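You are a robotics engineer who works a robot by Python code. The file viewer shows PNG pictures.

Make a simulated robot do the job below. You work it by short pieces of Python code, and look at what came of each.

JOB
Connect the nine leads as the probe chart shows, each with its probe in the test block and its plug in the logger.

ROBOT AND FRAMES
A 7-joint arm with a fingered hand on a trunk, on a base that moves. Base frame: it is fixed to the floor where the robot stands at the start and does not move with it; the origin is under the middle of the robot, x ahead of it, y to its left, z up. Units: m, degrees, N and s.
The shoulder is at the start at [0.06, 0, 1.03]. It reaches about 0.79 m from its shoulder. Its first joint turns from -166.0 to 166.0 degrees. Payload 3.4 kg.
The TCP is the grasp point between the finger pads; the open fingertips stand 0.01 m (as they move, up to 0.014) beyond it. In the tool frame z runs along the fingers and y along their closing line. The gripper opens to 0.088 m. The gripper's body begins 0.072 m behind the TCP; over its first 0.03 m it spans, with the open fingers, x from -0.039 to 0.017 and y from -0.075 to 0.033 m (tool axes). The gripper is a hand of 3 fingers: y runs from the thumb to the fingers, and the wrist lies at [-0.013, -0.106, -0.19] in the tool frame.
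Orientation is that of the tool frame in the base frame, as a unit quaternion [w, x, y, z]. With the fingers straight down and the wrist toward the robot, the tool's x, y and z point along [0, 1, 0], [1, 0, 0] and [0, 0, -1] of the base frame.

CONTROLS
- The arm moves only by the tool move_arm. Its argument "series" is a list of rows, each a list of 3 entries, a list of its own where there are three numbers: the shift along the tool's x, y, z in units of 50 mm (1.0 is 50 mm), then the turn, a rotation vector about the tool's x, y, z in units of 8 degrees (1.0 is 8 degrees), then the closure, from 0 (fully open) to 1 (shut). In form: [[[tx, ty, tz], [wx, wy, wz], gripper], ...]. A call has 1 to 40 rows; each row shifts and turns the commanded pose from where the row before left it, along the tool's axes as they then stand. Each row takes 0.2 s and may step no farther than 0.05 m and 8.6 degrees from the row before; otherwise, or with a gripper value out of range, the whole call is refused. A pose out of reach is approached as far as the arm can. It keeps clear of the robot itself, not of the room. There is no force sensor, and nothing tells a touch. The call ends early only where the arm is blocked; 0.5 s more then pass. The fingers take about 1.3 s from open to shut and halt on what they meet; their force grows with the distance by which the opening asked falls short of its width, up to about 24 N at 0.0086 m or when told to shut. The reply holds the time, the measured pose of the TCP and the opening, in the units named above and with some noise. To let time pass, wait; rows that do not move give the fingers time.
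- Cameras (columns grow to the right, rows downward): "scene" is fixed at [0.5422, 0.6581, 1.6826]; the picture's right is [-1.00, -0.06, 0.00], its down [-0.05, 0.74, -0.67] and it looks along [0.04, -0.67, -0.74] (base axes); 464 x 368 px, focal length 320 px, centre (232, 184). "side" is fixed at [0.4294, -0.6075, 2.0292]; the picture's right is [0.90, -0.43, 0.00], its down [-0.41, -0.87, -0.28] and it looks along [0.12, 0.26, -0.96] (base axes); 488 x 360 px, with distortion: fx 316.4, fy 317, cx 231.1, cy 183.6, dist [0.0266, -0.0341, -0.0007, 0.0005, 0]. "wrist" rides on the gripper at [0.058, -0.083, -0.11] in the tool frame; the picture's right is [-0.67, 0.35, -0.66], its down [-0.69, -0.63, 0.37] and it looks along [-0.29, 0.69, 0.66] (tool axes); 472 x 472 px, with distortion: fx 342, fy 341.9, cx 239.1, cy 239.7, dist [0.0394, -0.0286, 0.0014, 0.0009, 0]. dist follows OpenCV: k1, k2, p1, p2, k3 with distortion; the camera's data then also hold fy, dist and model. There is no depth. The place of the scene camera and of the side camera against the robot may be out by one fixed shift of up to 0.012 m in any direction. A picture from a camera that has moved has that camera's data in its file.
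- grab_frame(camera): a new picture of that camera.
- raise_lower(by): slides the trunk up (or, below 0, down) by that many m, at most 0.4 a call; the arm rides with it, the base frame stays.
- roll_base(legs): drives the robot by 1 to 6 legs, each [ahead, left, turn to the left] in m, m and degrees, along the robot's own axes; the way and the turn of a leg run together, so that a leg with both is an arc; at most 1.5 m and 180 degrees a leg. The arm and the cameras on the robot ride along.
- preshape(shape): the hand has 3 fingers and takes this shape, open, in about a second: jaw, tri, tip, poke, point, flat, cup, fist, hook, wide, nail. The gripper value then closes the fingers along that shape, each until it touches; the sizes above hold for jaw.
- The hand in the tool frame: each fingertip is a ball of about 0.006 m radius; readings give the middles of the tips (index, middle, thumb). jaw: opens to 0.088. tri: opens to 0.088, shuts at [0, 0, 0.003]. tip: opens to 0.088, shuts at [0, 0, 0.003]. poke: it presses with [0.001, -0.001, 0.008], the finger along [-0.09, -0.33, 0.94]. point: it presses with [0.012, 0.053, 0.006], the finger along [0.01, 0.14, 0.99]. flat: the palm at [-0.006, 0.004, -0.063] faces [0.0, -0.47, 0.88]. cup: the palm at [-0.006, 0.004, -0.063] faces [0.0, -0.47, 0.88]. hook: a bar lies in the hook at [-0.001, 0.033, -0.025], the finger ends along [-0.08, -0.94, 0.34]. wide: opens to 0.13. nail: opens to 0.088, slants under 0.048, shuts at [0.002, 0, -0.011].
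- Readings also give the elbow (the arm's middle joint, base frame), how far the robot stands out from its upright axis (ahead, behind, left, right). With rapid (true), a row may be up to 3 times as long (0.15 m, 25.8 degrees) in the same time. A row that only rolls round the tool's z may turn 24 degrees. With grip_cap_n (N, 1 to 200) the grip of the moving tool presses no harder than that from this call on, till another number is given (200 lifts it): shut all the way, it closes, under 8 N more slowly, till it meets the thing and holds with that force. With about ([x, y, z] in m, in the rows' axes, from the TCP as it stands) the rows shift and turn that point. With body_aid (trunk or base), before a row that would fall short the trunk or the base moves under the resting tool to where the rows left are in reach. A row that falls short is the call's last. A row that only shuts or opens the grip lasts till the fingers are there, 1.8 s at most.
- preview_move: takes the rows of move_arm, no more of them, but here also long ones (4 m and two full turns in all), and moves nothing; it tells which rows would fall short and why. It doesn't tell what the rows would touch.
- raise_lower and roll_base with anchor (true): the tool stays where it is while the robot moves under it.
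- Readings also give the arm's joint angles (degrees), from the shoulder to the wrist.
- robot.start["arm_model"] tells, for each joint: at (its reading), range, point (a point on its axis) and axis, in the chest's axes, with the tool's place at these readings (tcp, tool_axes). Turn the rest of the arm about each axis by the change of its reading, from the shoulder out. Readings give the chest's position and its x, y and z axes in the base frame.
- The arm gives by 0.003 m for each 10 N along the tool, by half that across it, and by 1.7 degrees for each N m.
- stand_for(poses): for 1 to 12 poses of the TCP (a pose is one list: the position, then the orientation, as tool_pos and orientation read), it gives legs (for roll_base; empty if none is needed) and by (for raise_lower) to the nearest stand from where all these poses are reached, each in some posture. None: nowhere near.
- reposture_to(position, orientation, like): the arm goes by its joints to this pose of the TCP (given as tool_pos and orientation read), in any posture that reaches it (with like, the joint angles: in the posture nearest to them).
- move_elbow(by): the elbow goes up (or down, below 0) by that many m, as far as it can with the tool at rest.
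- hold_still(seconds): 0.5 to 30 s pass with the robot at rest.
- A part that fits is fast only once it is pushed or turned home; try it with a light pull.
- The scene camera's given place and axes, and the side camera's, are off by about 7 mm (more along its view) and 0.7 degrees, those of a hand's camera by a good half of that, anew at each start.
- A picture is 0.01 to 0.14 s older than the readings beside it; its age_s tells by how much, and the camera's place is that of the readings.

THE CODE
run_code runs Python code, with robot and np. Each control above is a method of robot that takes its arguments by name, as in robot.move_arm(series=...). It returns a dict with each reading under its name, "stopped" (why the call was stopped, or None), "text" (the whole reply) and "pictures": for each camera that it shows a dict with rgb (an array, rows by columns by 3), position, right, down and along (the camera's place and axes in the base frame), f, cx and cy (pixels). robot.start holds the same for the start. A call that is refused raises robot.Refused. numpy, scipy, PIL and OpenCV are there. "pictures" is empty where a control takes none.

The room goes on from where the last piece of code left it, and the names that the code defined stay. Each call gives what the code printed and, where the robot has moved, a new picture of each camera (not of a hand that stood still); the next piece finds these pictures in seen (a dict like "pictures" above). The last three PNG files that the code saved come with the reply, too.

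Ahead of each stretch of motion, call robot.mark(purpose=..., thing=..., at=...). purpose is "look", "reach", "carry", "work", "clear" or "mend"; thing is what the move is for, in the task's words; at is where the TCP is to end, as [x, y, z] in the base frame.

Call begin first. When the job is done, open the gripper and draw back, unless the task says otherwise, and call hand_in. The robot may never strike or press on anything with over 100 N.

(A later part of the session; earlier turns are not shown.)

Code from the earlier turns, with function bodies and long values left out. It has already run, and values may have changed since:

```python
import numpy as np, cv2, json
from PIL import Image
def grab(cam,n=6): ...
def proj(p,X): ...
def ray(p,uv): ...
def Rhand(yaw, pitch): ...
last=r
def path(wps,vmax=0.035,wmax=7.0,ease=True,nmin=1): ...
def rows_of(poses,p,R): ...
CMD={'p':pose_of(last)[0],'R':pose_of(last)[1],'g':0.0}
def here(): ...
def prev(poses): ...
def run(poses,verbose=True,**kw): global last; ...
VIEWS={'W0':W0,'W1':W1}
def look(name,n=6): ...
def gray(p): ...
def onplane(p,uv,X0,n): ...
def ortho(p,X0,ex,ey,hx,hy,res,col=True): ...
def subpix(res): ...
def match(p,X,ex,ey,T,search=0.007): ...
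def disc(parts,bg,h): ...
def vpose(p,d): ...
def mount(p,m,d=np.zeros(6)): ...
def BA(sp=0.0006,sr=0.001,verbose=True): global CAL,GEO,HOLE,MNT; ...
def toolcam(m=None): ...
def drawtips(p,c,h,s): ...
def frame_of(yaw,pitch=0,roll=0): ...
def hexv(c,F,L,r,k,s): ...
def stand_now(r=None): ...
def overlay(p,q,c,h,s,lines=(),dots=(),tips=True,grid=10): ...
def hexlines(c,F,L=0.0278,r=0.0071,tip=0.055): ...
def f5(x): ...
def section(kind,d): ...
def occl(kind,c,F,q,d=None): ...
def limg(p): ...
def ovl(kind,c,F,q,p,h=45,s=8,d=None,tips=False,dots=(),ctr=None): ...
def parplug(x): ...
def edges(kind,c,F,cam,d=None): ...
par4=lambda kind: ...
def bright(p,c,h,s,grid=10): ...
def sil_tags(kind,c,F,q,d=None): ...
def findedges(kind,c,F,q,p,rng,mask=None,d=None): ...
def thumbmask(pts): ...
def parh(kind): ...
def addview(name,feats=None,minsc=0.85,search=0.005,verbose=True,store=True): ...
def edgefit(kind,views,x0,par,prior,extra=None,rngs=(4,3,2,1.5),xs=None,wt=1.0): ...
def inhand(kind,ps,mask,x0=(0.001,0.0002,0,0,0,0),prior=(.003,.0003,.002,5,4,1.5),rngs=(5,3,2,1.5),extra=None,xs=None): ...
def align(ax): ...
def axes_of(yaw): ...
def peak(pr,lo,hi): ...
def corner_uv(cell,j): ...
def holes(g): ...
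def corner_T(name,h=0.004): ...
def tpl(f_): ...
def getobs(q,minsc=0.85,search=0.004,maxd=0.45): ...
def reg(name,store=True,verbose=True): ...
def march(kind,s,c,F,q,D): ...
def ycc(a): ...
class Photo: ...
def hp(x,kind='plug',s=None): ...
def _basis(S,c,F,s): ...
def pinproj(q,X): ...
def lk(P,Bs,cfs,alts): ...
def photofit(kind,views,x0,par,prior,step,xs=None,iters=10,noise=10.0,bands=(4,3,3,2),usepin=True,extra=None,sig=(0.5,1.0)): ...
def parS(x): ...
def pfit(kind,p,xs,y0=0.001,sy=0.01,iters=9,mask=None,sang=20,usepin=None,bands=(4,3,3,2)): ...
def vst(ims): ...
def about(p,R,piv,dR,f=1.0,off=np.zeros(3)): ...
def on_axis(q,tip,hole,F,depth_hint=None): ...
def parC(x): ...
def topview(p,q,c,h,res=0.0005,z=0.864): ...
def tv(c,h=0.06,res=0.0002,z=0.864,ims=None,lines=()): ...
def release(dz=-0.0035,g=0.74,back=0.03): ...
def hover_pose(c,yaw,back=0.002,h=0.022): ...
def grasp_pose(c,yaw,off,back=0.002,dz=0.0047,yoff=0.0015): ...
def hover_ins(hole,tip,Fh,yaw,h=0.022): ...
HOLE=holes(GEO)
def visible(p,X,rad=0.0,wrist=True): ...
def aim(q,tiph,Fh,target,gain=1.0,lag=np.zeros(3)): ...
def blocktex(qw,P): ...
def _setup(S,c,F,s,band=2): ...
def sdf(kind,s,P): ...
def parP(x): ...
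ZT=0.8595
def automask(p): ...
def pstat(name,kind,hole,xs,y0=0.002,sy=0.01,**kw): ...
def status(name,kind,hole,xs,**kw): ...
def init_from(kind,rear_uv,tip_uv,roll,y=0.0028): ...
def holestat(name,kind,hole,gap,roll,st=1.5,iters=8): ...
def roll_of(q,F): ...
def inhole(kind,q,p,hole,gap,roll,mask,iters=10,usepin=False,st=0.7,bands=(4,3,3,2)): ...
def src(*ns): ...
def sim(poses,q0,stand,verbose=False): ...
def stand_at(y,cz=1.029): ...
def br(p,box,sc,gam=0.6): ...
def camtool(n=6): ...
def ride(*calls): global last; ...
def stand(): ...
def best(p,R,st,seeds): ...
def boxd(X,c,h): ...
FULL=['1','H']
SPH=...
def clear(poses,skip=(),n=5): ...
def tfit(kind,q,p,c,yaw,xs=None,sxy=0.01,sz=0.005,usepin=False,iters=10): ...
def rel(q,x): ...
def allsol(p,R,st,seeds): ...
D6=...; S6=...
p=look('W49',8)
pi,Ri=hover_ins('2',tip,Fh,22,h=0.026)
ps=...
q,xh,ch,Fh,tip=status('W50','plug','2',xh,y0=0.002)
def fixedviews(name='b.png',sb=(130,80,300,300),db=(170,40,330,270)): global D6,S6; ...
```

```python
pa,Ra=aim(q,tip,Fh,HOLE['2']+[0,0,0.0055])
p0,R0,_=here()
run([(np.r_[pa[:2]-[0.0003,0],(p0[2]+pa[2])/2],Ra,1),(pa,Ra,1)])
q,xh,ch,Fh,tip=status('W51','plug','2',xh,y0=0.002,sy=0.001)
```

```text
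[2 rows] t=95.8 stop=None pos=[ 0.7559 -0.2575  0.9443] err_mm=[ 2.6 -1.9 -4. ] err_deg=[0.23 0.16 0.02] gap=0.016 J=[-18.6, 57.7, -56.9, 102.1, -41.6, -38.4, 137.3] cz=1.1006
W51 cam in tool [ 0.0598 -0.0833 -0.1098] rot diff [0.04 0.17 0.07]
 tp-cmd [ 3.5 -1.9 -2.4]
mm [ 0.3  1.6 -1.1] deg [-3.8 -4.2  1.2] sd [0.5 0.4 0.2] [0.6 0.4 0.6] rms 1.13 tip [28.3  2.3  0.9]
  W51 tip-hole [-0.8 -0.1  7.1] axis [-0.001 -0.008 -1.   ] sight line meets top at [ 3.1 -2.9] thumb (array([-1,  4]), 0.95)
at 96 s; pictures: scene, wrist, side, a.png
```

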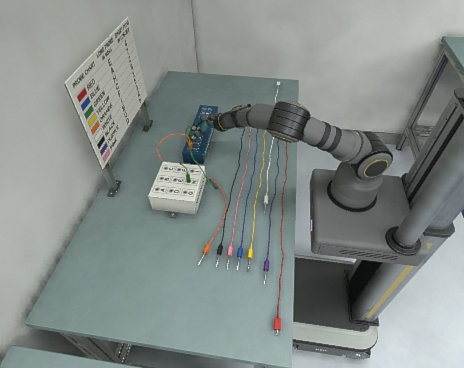

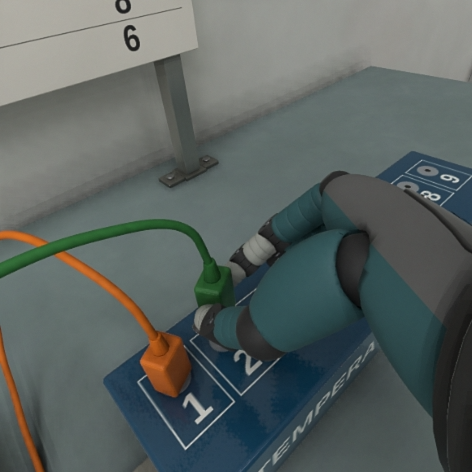

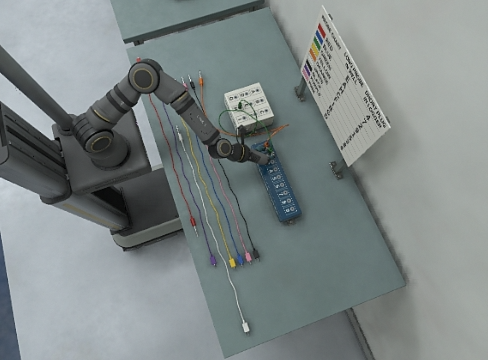

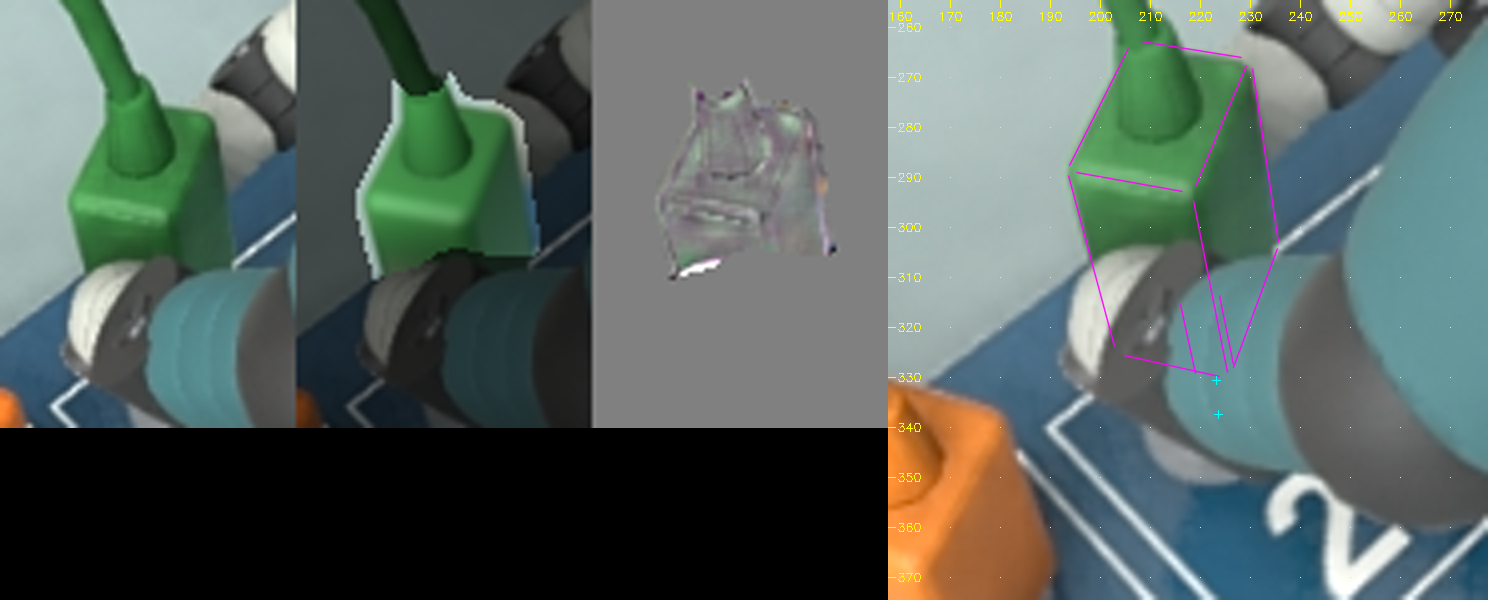

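```python
reg('W50',store=False); q=reg('W51',store=False)
o=getobs(q,search=0.002); print({k:(np.round(v[0],1).tolist(),round(v[1],2)) for k,v in o.items()})
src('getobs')
```

```text
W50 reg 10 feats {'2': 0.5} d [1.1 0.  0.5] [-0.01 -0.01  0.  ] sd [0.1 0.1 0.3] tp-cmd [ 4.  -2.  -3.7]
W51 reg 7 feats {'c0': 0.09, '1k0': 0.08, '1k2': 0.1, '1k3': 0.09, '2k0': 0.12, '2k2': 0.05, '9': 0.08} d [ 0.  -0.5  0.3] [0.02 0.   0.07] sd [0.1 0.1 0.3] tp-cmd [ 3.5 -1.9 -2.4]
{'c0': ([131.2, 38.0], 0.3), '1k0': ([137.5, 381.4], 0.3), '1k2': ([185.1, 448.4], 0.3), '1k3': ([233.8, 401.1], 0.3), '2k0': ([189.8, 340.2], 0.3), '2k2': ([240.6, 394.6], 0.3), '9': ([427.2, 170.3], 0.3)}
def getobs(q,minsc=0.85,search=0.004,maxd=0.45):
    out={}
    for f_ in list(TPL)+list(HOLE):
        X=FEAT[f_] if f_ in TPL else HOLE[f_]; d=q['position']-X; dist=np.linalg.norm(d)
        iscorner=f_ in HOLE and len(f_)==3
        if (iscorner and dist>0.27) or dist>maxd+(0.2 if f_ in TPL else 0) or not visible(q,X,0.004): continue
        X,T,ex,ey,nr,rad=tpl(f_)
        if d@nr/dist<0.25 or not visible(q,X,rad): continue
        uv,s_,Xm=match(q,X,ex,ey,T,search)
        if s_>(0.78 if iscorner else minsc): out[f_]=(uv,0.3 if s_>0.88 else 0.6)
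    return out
at 96 s; pictures: none, as the robot has not moved
```

```python
robot.mark(purpose='work',thing='green plug in socket 2',at=list(HOLE['2']+[0,0,0.016]))
p0,R0,_=here()
run([(p0+[0.0004,0.0003,-0.004],R0,1),(p0+[0.0004,0.0003,-0.0095],R0,1)])
q,xh,ch,Fh,tip=status('W52','plug','2',xh,y0=0.002,sy=0.001)
```

```text
[2 rows] t=97.0 stop=None pos=[ 0.7573 -0.257   0.9375] err_mm=[ 3.6 -1.7 -1.3] err_deg=[0.23 0.16 0.02] gap=0.016 J=[-18.2, 59.1, -56.1, 101.7, -39.7, -38.6, 136.2] cz=1.1006
W52 cam in tool [ 0.0575 -0.0841 -0.1087] rot diff [ 0.15  0.06 -0.03]
 tp-cmd [ 4.1 -1.6 -2.2]
mm [ 0.4  1.8 -1.4] deg [-2.5 -7.  -0.3] sd [0.5 0.5 0.2] [0.6 0.5 0.6] rms 1.21 tip [28.3  1.8  2.1]
  W52 tip-hole [-1.   0.6 -2.2] axis [-0.057 -0.003 -0.998] sight line meets top at [-2.2  1.5] thumb (array([-1,  3]), 0.95)
at 97 s; pictures: scene, wrist, side, a.png
```

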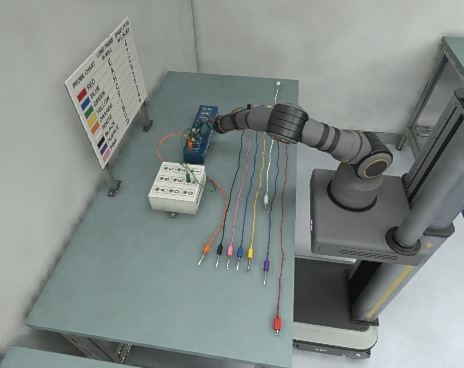

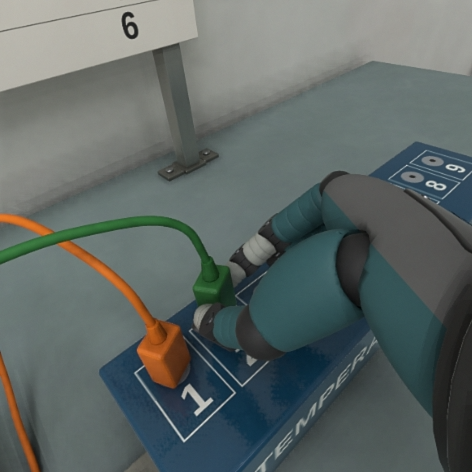

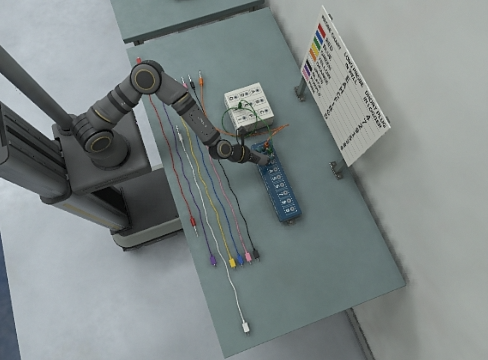

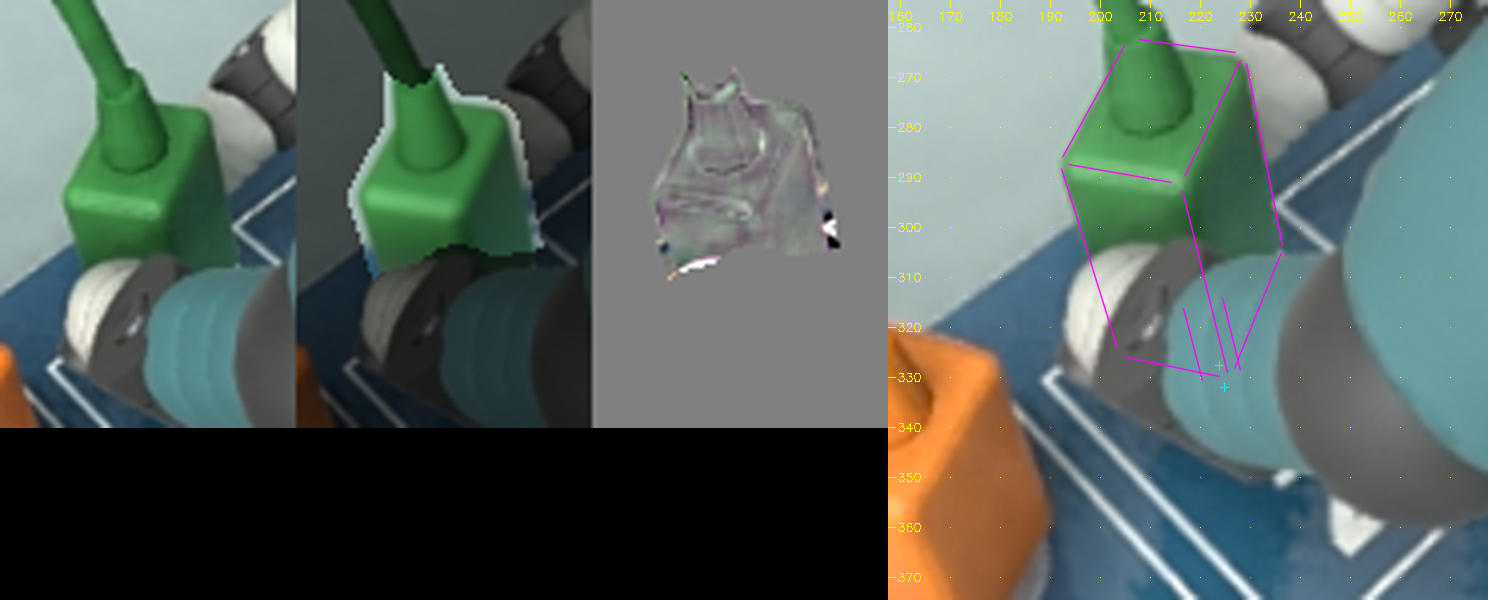

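```python
p0,R0,_=here(); d=np.array([-0.0015,0,0])
run([(p0+d+[0,0,-0.003],R0,1),(p0+d+[0,0,-0.008],R0,1)])
run([(p0+d+[0,0,-0.013],R0,1),(p0+d+[0,0,-0.0175],R0,1)],grip_cap_n=22)
ro=roll_of(q,Fh); q,xo=holestat('W53','plug','2',0.0005,ro,st=0.7)
```

```text
[2 rows] t=98.1 stop=None pos=[ 0.7535 -0.257   0.9306] err_mm=[ 1.3 -1.7 -0.2] err_deg=[ 0.14  0.04 -0.04] gap=0.0161 J=[-18.1, 59.8, -55.9, 102.2, -38.0, -39.4, 135.0] cz=1.1006
[2 rows] t=99.2 stop=None pos=[ 0.7539 -0.2565  0.9226] err_mm=[ 1.7 -1.2  1.3] err_deg=[ 0.17 -0.11 -0.03] gap=0.0155 J=[-18.2, 61.7, -56.0, 101.8, -36.2, -40.3, 134.8] cz=1.1005
W53 cam in tool [ 0.0591 -0.0816 -0.1101] rot diff [ 0.07 -0.    0.09]
 tp-cmd [ 2.5 -2.2  2.1]
  try 0.8 1.19  try 0.9 1.19
 in hole: lateral [-0.3 -0.2] gap mm 0.8 +- 0.3 roll,tilt [-156.6    1.2   -1.2] rms 1.19 centre in F0 [-1.8  3.1 -3.1]
 thumb (array([-2, -4]), 0.95)
at 99 s; pictures: scene, wrist, side, a.png
```

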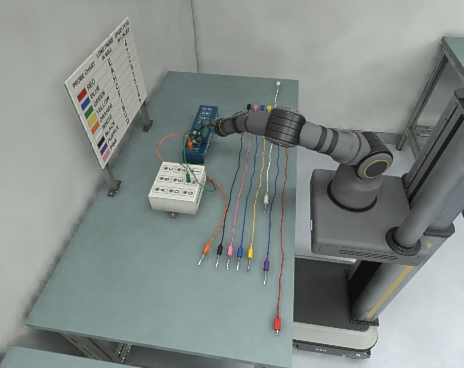

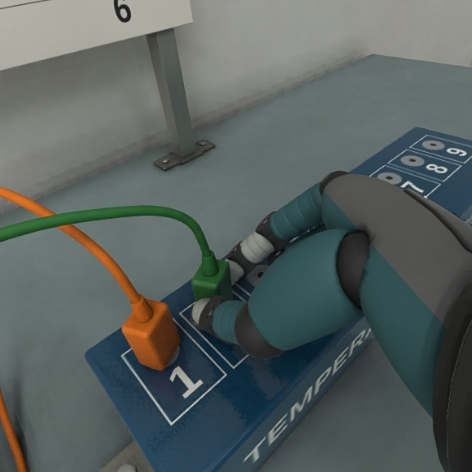

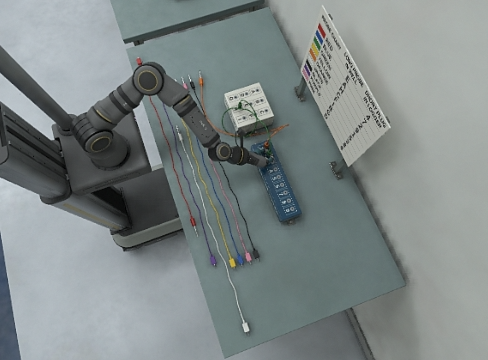

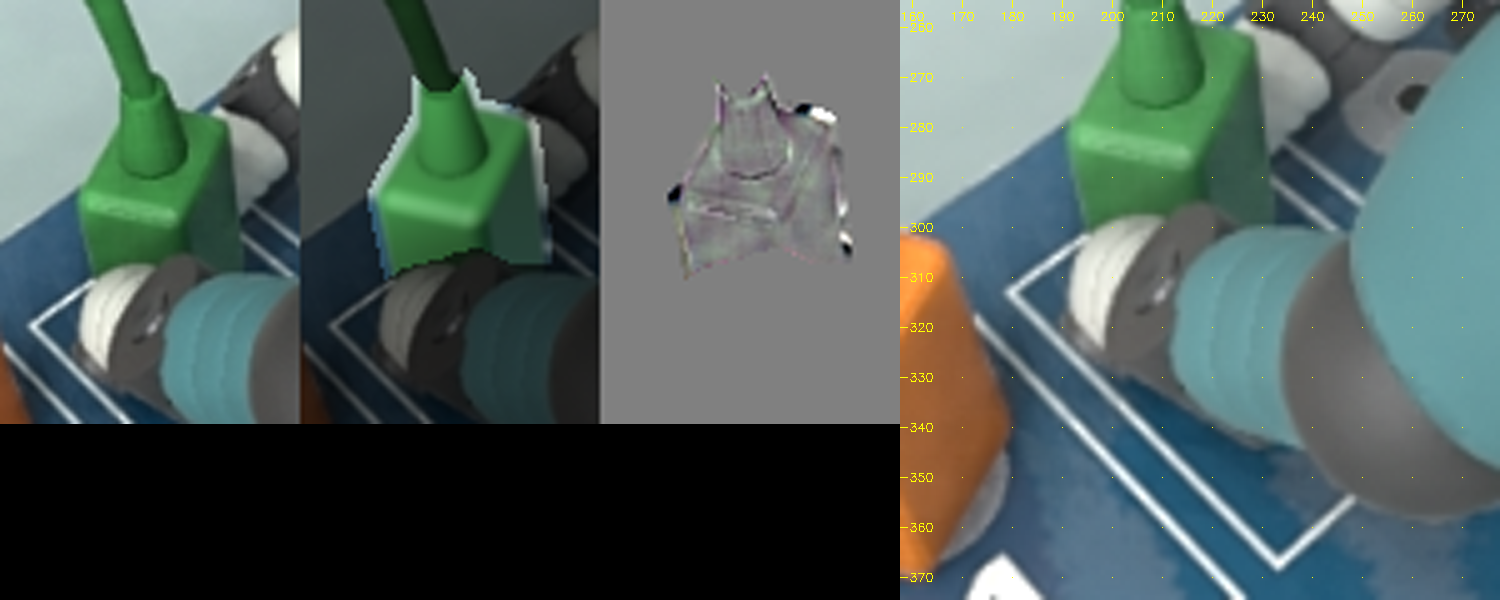

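```python
xo1,_,_=inhole('plug',q,VIEWS['W53'],'1',0.0005,-158,automask(VIEWS['W53']))
p0,R0,_=here()
run([(p0+[0,0,0.005],R0,1),(p0+[0,0,0.0105],R0,1)])
q,xo=holestat('W54','plug','2',0.0005,xo[3],st=0.7)
```

```text
try 1.1 1.45  try 1.1 1.45
 in hole: lateral [-0.6  0.4] gap mm 1.1 +- 0.2 roll,tilt [-158.6   -0.5    0. ] rms 1.45 centre in F0 [ -0.6 -26.4 -18. ]
[2 rows] t=100.2 stop=None pos=[ 0.7568 -0.2565  0.9268] err_mm=[ 4.6 -1.2 -5. ] err_deg=[0.26 0.53 0.08] gap=0.0128 J=[-18.1, 60.4, -55.9, 101.7, -38.3, -39.2, 135.6] cz=1.0995
W54 cam in tool [ 0.0574 -0.0827 -0.1094] rot diff [0.18 0.04 0.2 ]
 tp-cmd [ 4.8 -1.6 -4.5]
  try 0.8 1.17  try 0.8 1.17
 in hole: lateral [-0. -0.] gap mm 0.8 +- 0.3 roll,tilt [-153.     0.2   -0. ] rms 1.17 centre in F0 [ 1.9  2.6 -1.1]
 thumb (array([3, 0]), 0.96)
at 100 s; pictures: scene, wrist, side, a.png
```

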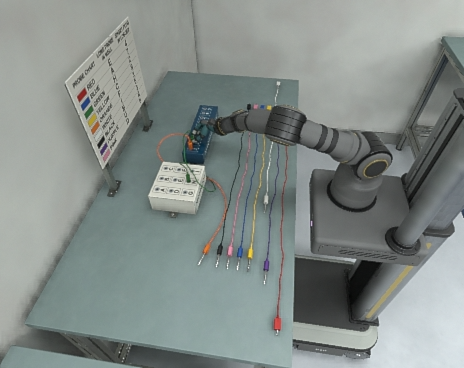

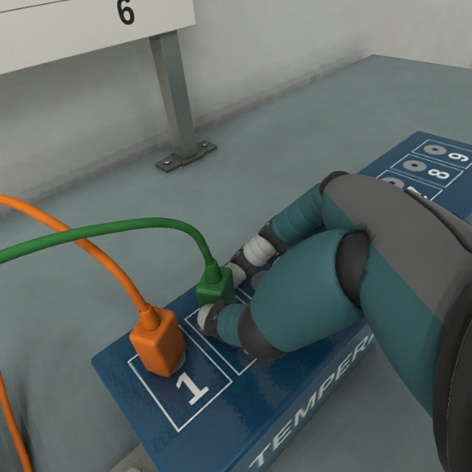

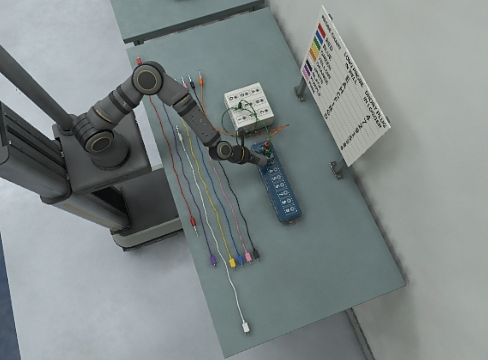

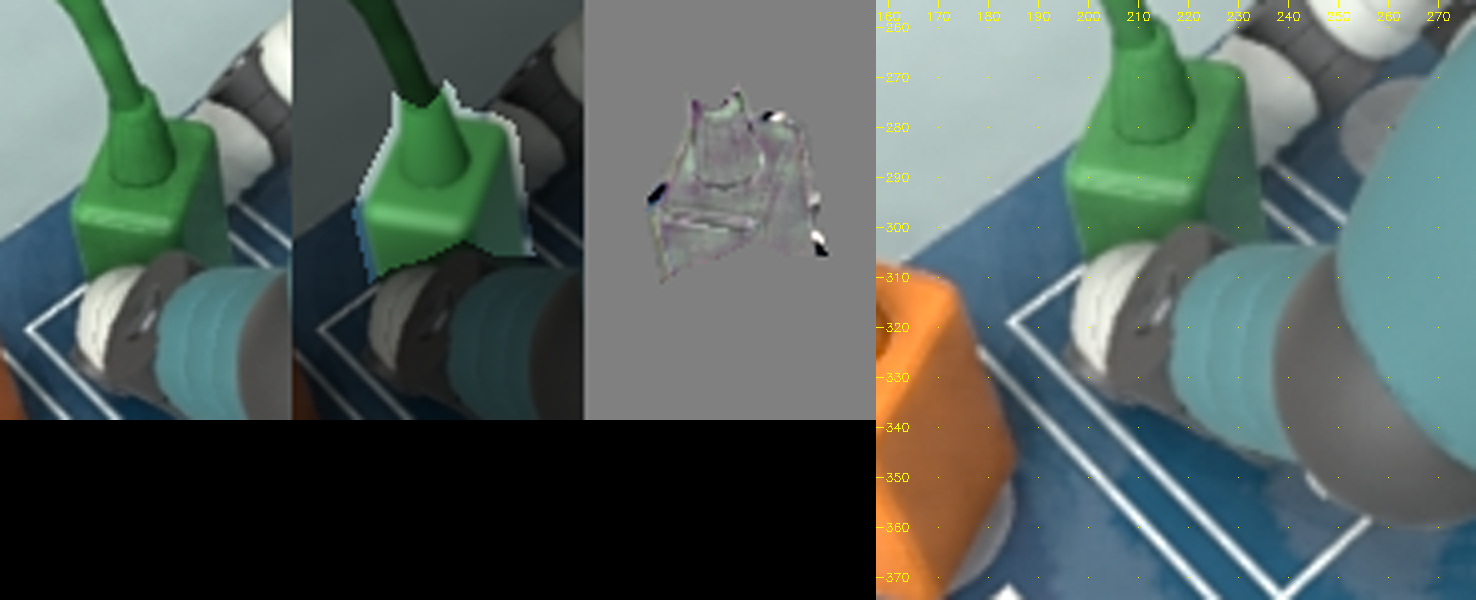

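```python
p0,R0,_=here()
run([(p0+[0,0,0.0022],R0,1)])
q,xo=holestat('W55','plug','2',0.0005,xo[3],st=0.7)
```

```text
[1 rows] t=100.7 stop=None pos=[ 0.7562 -0.2566  0.9298] err_mm=[ 4.  -1.3 -4.2] err_deg=[ 0.23  0.42 -0.08] gap=0.0127 J=[-18.1, 60.1, -55.9, 101.6, -38.7, -39.0, 135.9] cz=1.0997
W55 cam in tool [ 0.0566 -0.0825 -0.1086] rot diff [ 0.1  -0.01  0.06]
 tp-cmd [ 5.6 -1.8 -4.7]
  try 3.1 1.16  try 3.3 1.16
 in hole: lateral [0.1 0. ] gap mm 3.1 +- 0.3 roll,tilt [-153.4    0.2    1. ] rms 1.16 centre in F0 [ 1.6  2.2 -0.9]
 thumb (array([3, 0]), 0.98)
at 101 s; pictures: scene, wrist, side, a.png
```

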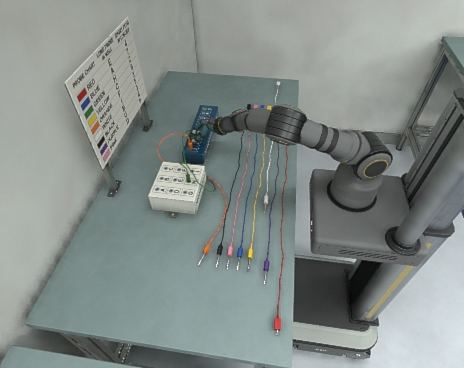

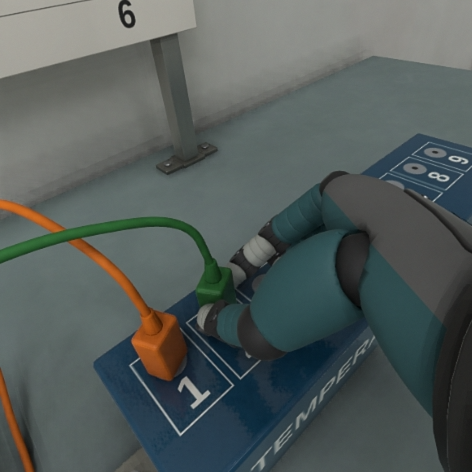

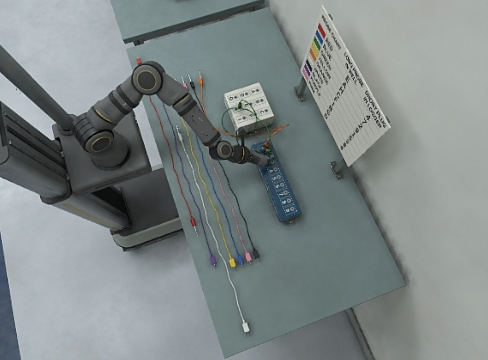

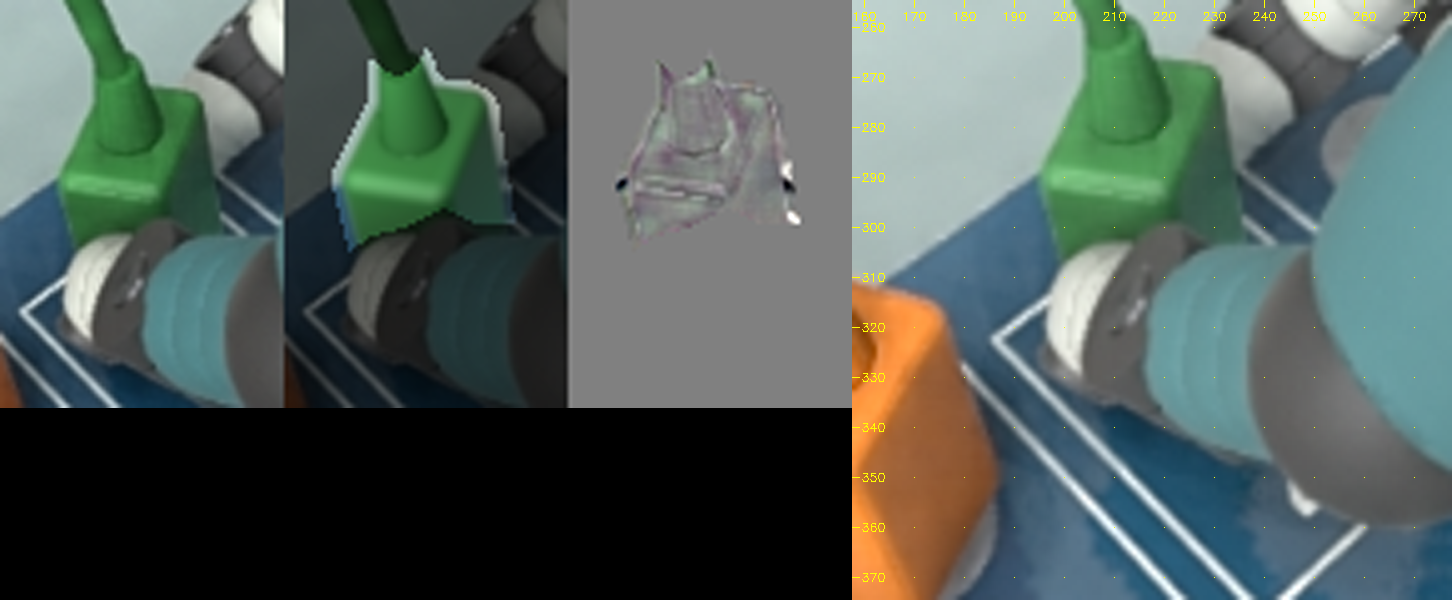

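```python
p0,R0,_=here()
run([(p0+[0,0,-0.0045],R0,1)])
q,xo=holestat('W56','plug','2',0.002,xo[3],st=0.7)
run([(p0+[0,0,-0.0085],R0,1)])
q,xo=holestat('W57','plug','2',0.001,xo[3],st=0.7)
```

```text
[1 rows] t=101.3 stop=None pos=[ 0.7562 -0.2563  0.9288] err_mm=[ 4.  -1.  -0.7] err_deg=[0.18 0.15 0.12] gap=0.0128 J=[-18.0, 60.4, -55.8, 101.6, -38.0, -39.3, 135.4] cz=1.0999
W56 cam in tool [ 0.0573 -0.0821 -0.1089] rot diff [0.01 0.09 0.21]
 tp-cmd [ 4.8 -2.1 -0.9]
  try 3.3 1.19  try 3.3 1.19
 in hole: lateral [-0.  -0.1] gap mm 3.3 +- 0.3 roll,tilt [-154.3    0.7    0.4] rms 1.19 centre in F0 [ 0.8  2.3 -1.4]
 thumb (array([ 2, -1]), 0.97)
[1 rows] t=102.0 stop=None pos=[ 0.7545 -0.2572  0.9245] err_mm=[ 2.3 -1.9 -1. ] err_deg=[ 0.14  0.04 -0.04] gap=0.0152 J=[-17.8, 60.8, -55.7, 101.8, -37.2, -39.7, 134.7] cz=1.0994
W57 cam in tool [ 0.0596 -0.0816 -0.1105] rot diff [ 0.08 -0.05  0.15]
 tp-cmd [ 3.8 -3.1  1.6]
  try 2.6 1.12  try 2.6 1.12
 in hole: lateral [-0.2 -0.3] gap mm 2.6 +- 0.3 roll,tilt [-157.3    1.7   -0.7] rms 1.12 centre in F0 [ 0.1  2.1 -2. ]
 thumb (array([-1, -1]), 0.97)
at 102 s; pictures: scene, wrist, side, a.png
```

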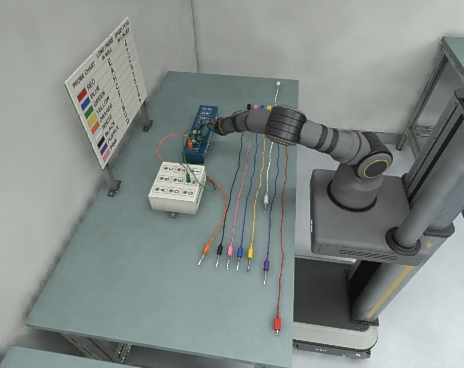

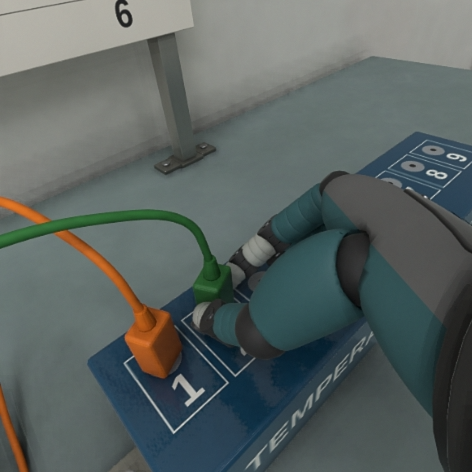

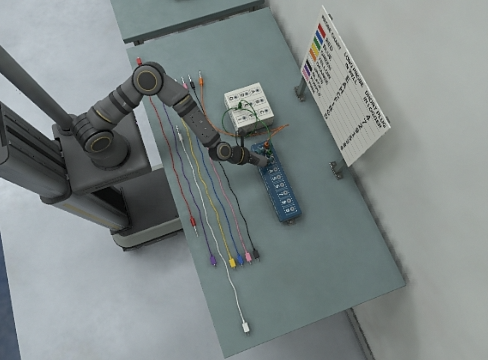

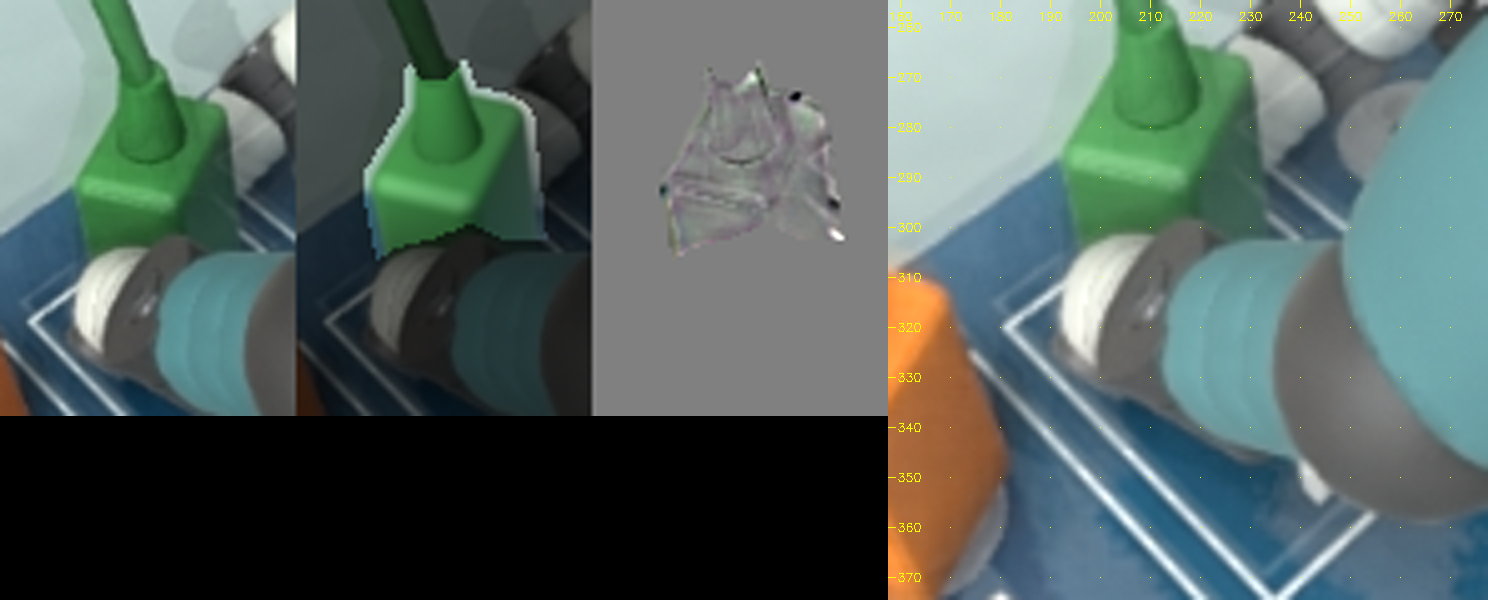

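```python
def grab(cam,n=6):
    ims=[]
    for i in range(n):
        r=robot.grab_frame(camera=cam); p=r['pictures'][cam]; ims.append(p['rgb'].astype(np.float32))
    ims=np.array(ims); med=np.median(ims,0); e=np.abs(ims-med).mean((1,2,3)); ok=e<1.35*np.median(e)+0.2
    if not ok.all(): print('  dropped frames',e.round(1))
    p=dict(p); p['f32']=ims[ok].mean(0); p['rgb']=np.clip(p['f32']+.5,0,255).astype(np.uint8)
    return p
p0,R0,_=here()
run([(np.r_[p0[:2],0.9225],R0,1),(np.r_[p0[:2],0.920],R0,1)])
q,xo=holestat('W58','plug','2',0.0005,xo[3],st=0.7)
p0,R0,_=here(); p1=p0+[0,0,0.004]; pb=p1-R0[:,2]*0.045
robot.mark(purpose='clear',thing='green plug in socket 2',at=list(pb))
run([(p1,R0,1),(p1,R0,0.72)]+path([(p1,R0,0.72),(pb,R0,0.72)],vmax=0.025))
q,xo=holestat('W59','plug','2',0.0005,xo[3],st=0.7)
fixedviews()
Image.fromarray(tv((0.50,-0.56),0.11,0.0003,0.866,(S6,D6))).save('c.png')
```

```text
[2 rows] t=103.4 stop=None pos=[ 0.7539 -0.2593  0.9246] err_mm=[ 1.7 -4.   4.6] err_deg=[-0.11 -0.27 -0.18] gap=0.0137 J=[-17.7, 61.3, -55.5, 101.6, -36.0, -40.0, 134.1] cz=1.0994
  dropped frames [6.2 3.1 2.9 0.7 0.8 4.6 2.6 5.1]
W58 cam in tool [ 0.0584 -0.083  -0.1084] rot diff [ 0.03 -0.1   0.06]
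 tp-cmd [ 3.1 -3.5  4. ]
  try 1.5 1.11  try 1.6 1.12
 in hole: lateral [-0.3 -0.4] gap mm 1.5 +- 0.3 roll,tilt [-162.1    2.2   -1.2] rms 1.11 centre in F0 [-1.9  2.  -2.8]
 thumb (array([-4, -3]), 0.95)
[5 rows] t=105.6 stop=None pos=[ 0.7241 -0.2695  0.9536] err_mm=[ 3.2 -1.1  0.1] err_deg=[0.31 0.28 0.08] gap=0.0259 J=[-18.6, 55.7, -59.8, 107.9, -42.3, -43.5, 135.1] cz=1.0998
  dropped frames [0.5 0.4 5.5 0.8 4.9 1.6 8.1 4.6]
W59 cam in tool [ 0.0567 -0.0825 -0.1083] rot diff [0.23 0.1  0.13]
 tp-cmd [ 3.9 -2.1 -0.4]
  try 0.9 1.15  try 0.9 1.15
 in hole: lateral [-0.2 -0.2] gap mm 0.9 +- 0.3 roll,tilt [-157.3    1.2    0.5] rms 1.15 centre in F0 [ 30.1   2.8 -34.1]
 thumb (array([-7, 13]), 0.92)
at 106 s; pictures: scene, wrist, side, a.png, b.png, c.png
```

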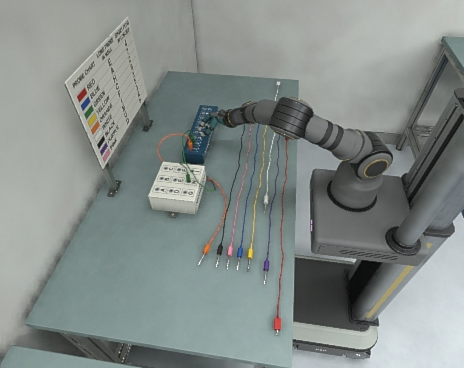

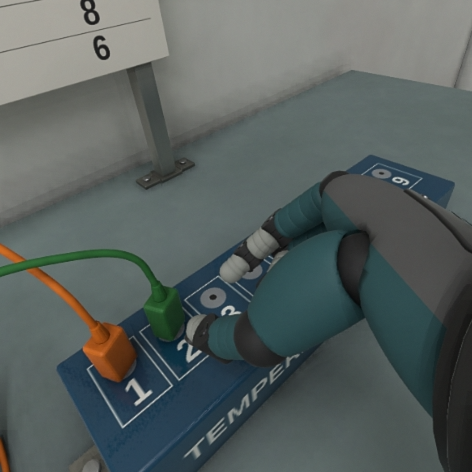

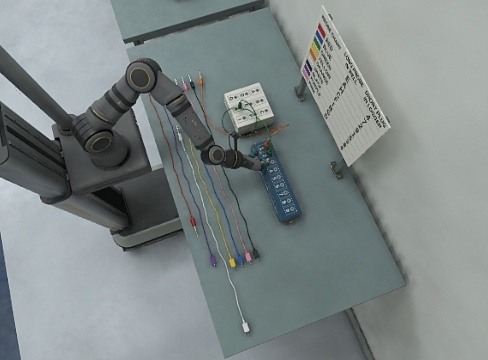

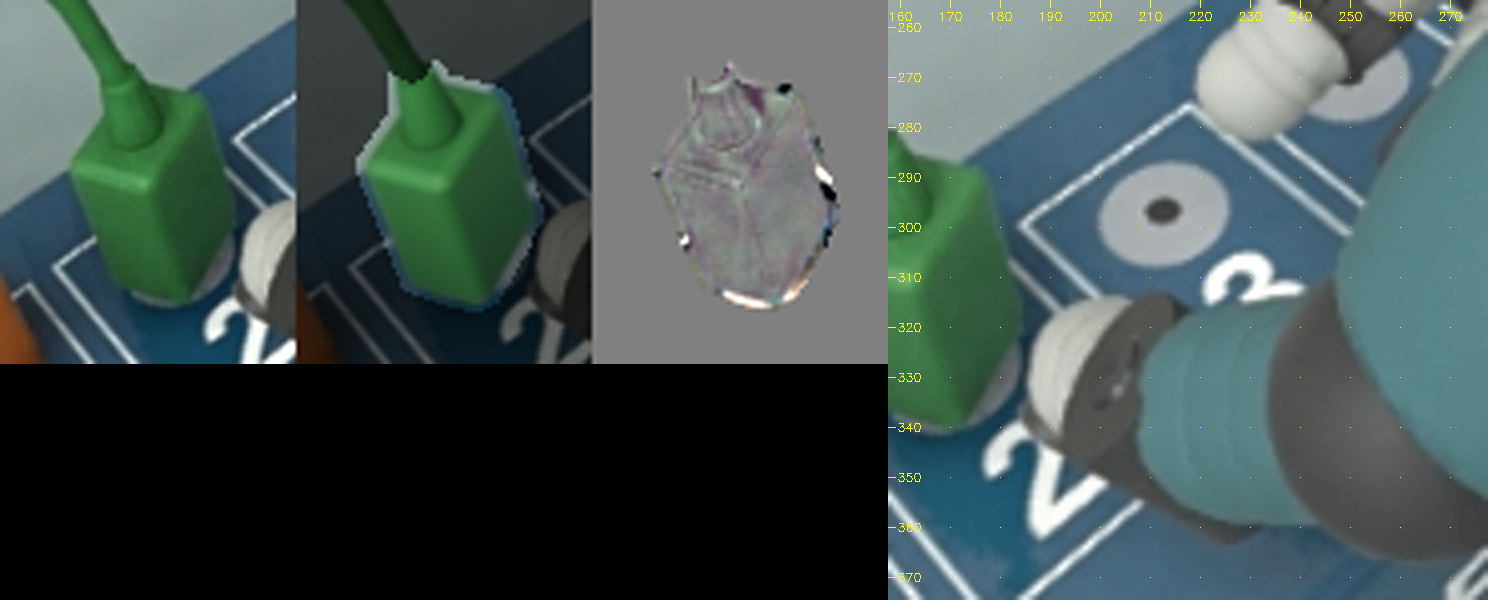

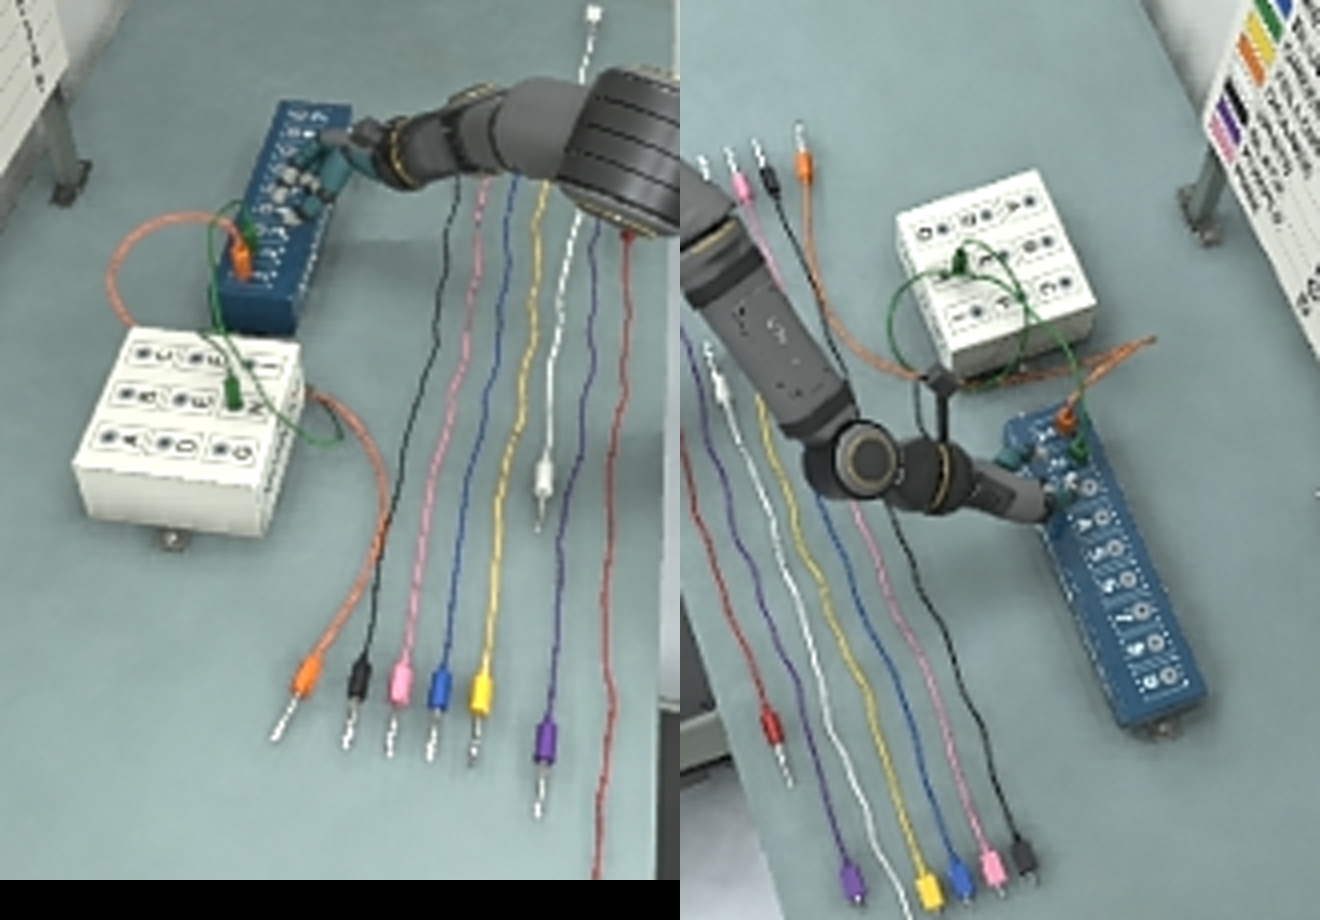

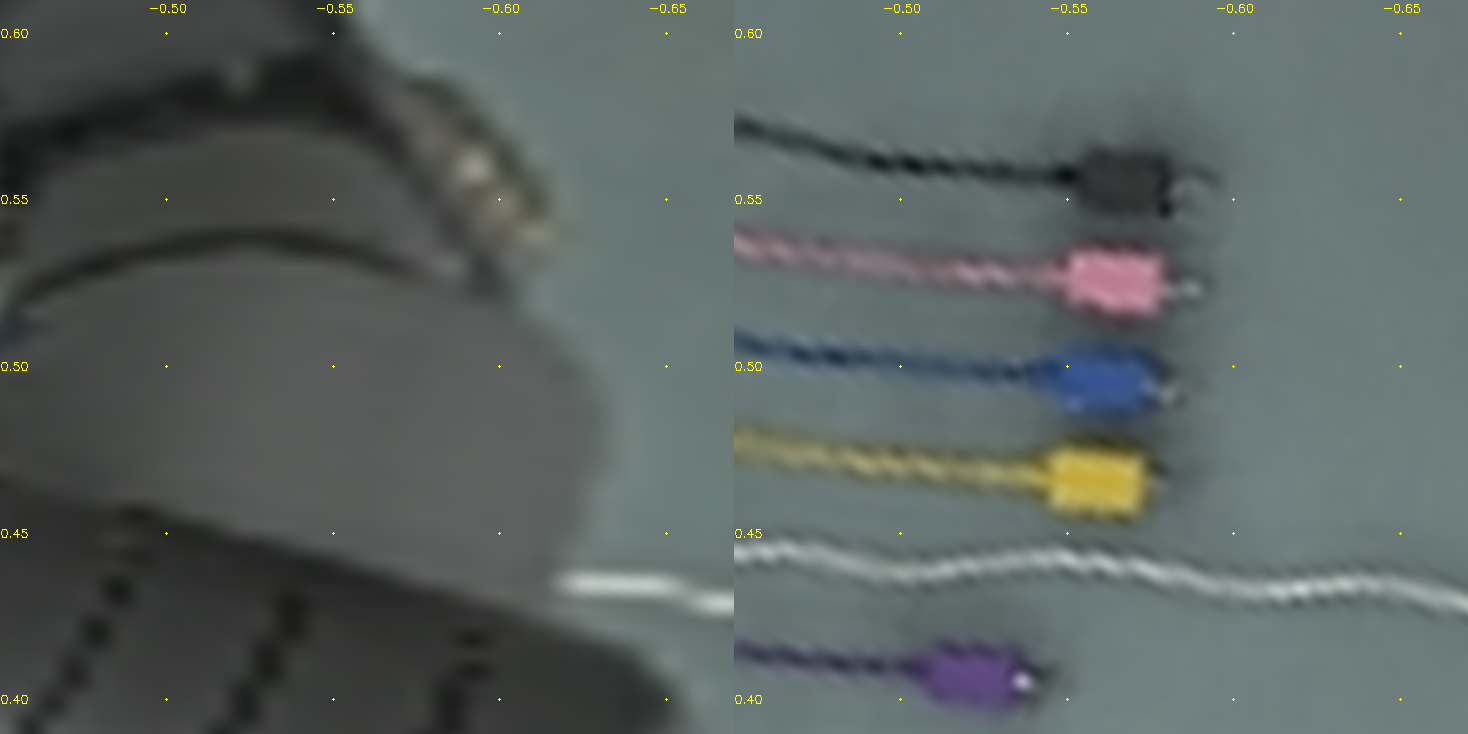

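```python
def grab(cam,n=6):
    ims=[]
    for i in range(n):
        r=robot.grab_frame(camera=cam); p=r['pictures'][cam]; ims.append(p['rgb'].astype(np.float32))
    ims=np.array(ims); g=ims.mean((1,2),keepdims=True); nm=ims/g*g.mean(0)
    sm=np.array([cv2.GaussianBlur(i,(0,0),1.5) for i in nm]); med=np.median(sm,0); e=np.percentile(np.abs(sm-med).reshape(n,-1),99,axis=1); ok=e<2*np.median(e)+1
    if not ok.all(): print('  dropped frames',e.round(1))
    p=dict(p); p['f32']=ims[ok].mean(0); p['rgb']=np.clip(p['f32']+.5,0,255).astype(np.uint8)
    return p
p=VIEWS['W46']; Image.fromarray(bright(p,(280,275),105,5,20)).save('a.png')
qt=toolcam(); print(proj(qt,VIEWS['W46']['tips']),VIEWS['W46']['tips'])
def onx(uv,x=0.):
    d=ray(qt,uv); t=(x-qt['position'][0])/d[:,0]; return (qt['position']+d*t[:,None]),t
print(onx([(200,328),(228,337),(258,340),(300,300),(352,272)])); print(onx([(234,268),(258,243),(290,222),(335,200)],0.002))
```

```text
[[228.6174 269.8422]
 [295.9501 291.3734]
 [199.2618 332.4369]] [[ 0.0019  0.0178  0.0028]
 [-0.0083 -0.0027 -0.039 ]
 [ 0.0005 -0.0192  0.0021]]
(array([[ 0.    , -0.0159,  0.0046],
       [ 0.    , -0.0259, -0.0205],
       [ 0.    , -0.0309, -0.0385],
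       [ 0.    , -0.0184, -0.0523],
       [ 0.    , -0.0134, -0.0705]]), array([0.1546, 0.1302, 0.1146, 0.1127, 0.1064]))
(array([[ 0.002 ,  0.0169, -0.002 ],
       [ 0.002 ,  0.0298, -0.013 ],
       [ 0.002 ,  0.0342, -0.0324],
       [ 0.002 ,  0.0327, -0.0573]]), array([0.1671, 0.1684, 0.1602, 0.147 ]))
at 106 s; pictures: a.png
```

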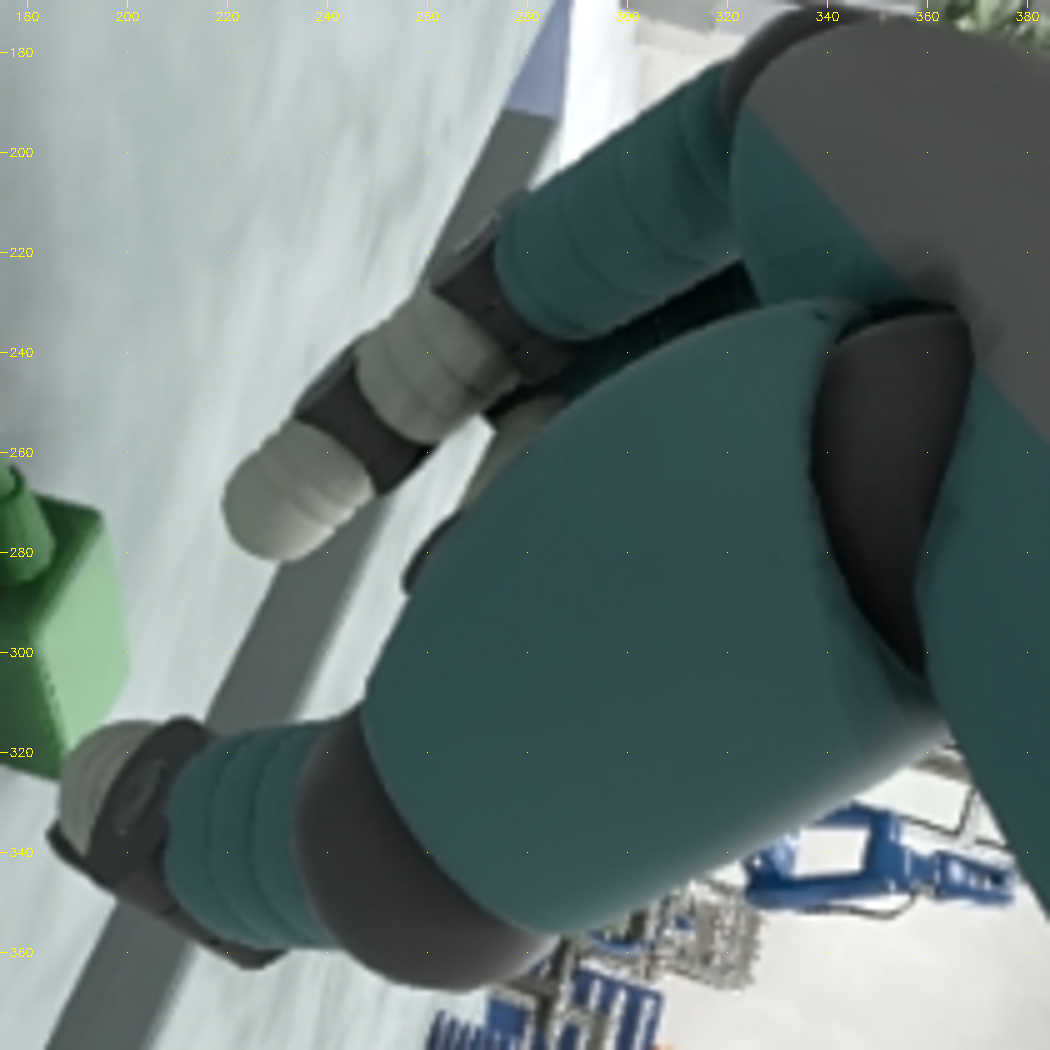

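```python
SPH.update({'thumb':([0,-0.031,-0.038],0.011),'thumb2':([0,-0.024,-0.014],0.008),'index':([0.002,0.034,-0.03],0.009)})
FULL.append('2')
def go(wps,vmax=0.04,wmax=8,skip=(),minclear=0.004,**kw):
    ps=path([here()]+wps,vmax=vmax,wmax=wmax); clear(ps,skip)
    t=robot.preview_move(series=rows_of(ps,CMD['p'],CMD['R'])[:40])['text']
    if 'every row is in reach' not in t: print(t); sim(ps,last['joint angles'],stand(),True); raise RuntimeError('reach')
    return run(ps,**kw)
c=np.array([0.5555,-0.567]); yaw=-95
ph,Rh=hover_pose(c,yaw,h=0.018); ph=ph+Rh[:,1]*0.0025
robot.mark(purpose='reach',thing='black plug',at=list(ph))
wps=[(np.array([0.655,-0.37,0.985]),Rhand(45,80),0.76),(ph+[0.005,0.03,0.035],Rhand(80,128),0.76),(ph,Rh,0.76)]
go(wps)
p=look('W60',10); q=reg('W60')
Image.fromarray(ovl('plug',np.r_[c,ZT+0.0065],frame_of(yaw),q,p,70,6)).save('a.png')
```

```text
clear mm: [(18, 'tcp', 'table', 15), (28, 'thumb2', 'table', 15), (35, 'cam', 'table', 15), (36, 'tcp', '2', 0), (37, 'index', 'table', 15)]
[16 rows] t=109.9 stop=None pos=[ 0.5578 -0.559   0.8827] err_mm=[ 1.1 -0.9 -2.9] err_deg=[ 0.34  0.33 -0.32] gap=0.0228 J=[16.2, 80.9, -66.7, 77.5, -44.5, -42.6, 38.7] cz=1.0982
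W60 cam in tool [ 0.0579 -0.0813 -0.1106] rot diff [0.03 0.06 0.15]
W60 no features; tp-cmd [ 2.9 -0.7 -2.4]
at 110 s; pictures: scene, wrist, side, a.png
```

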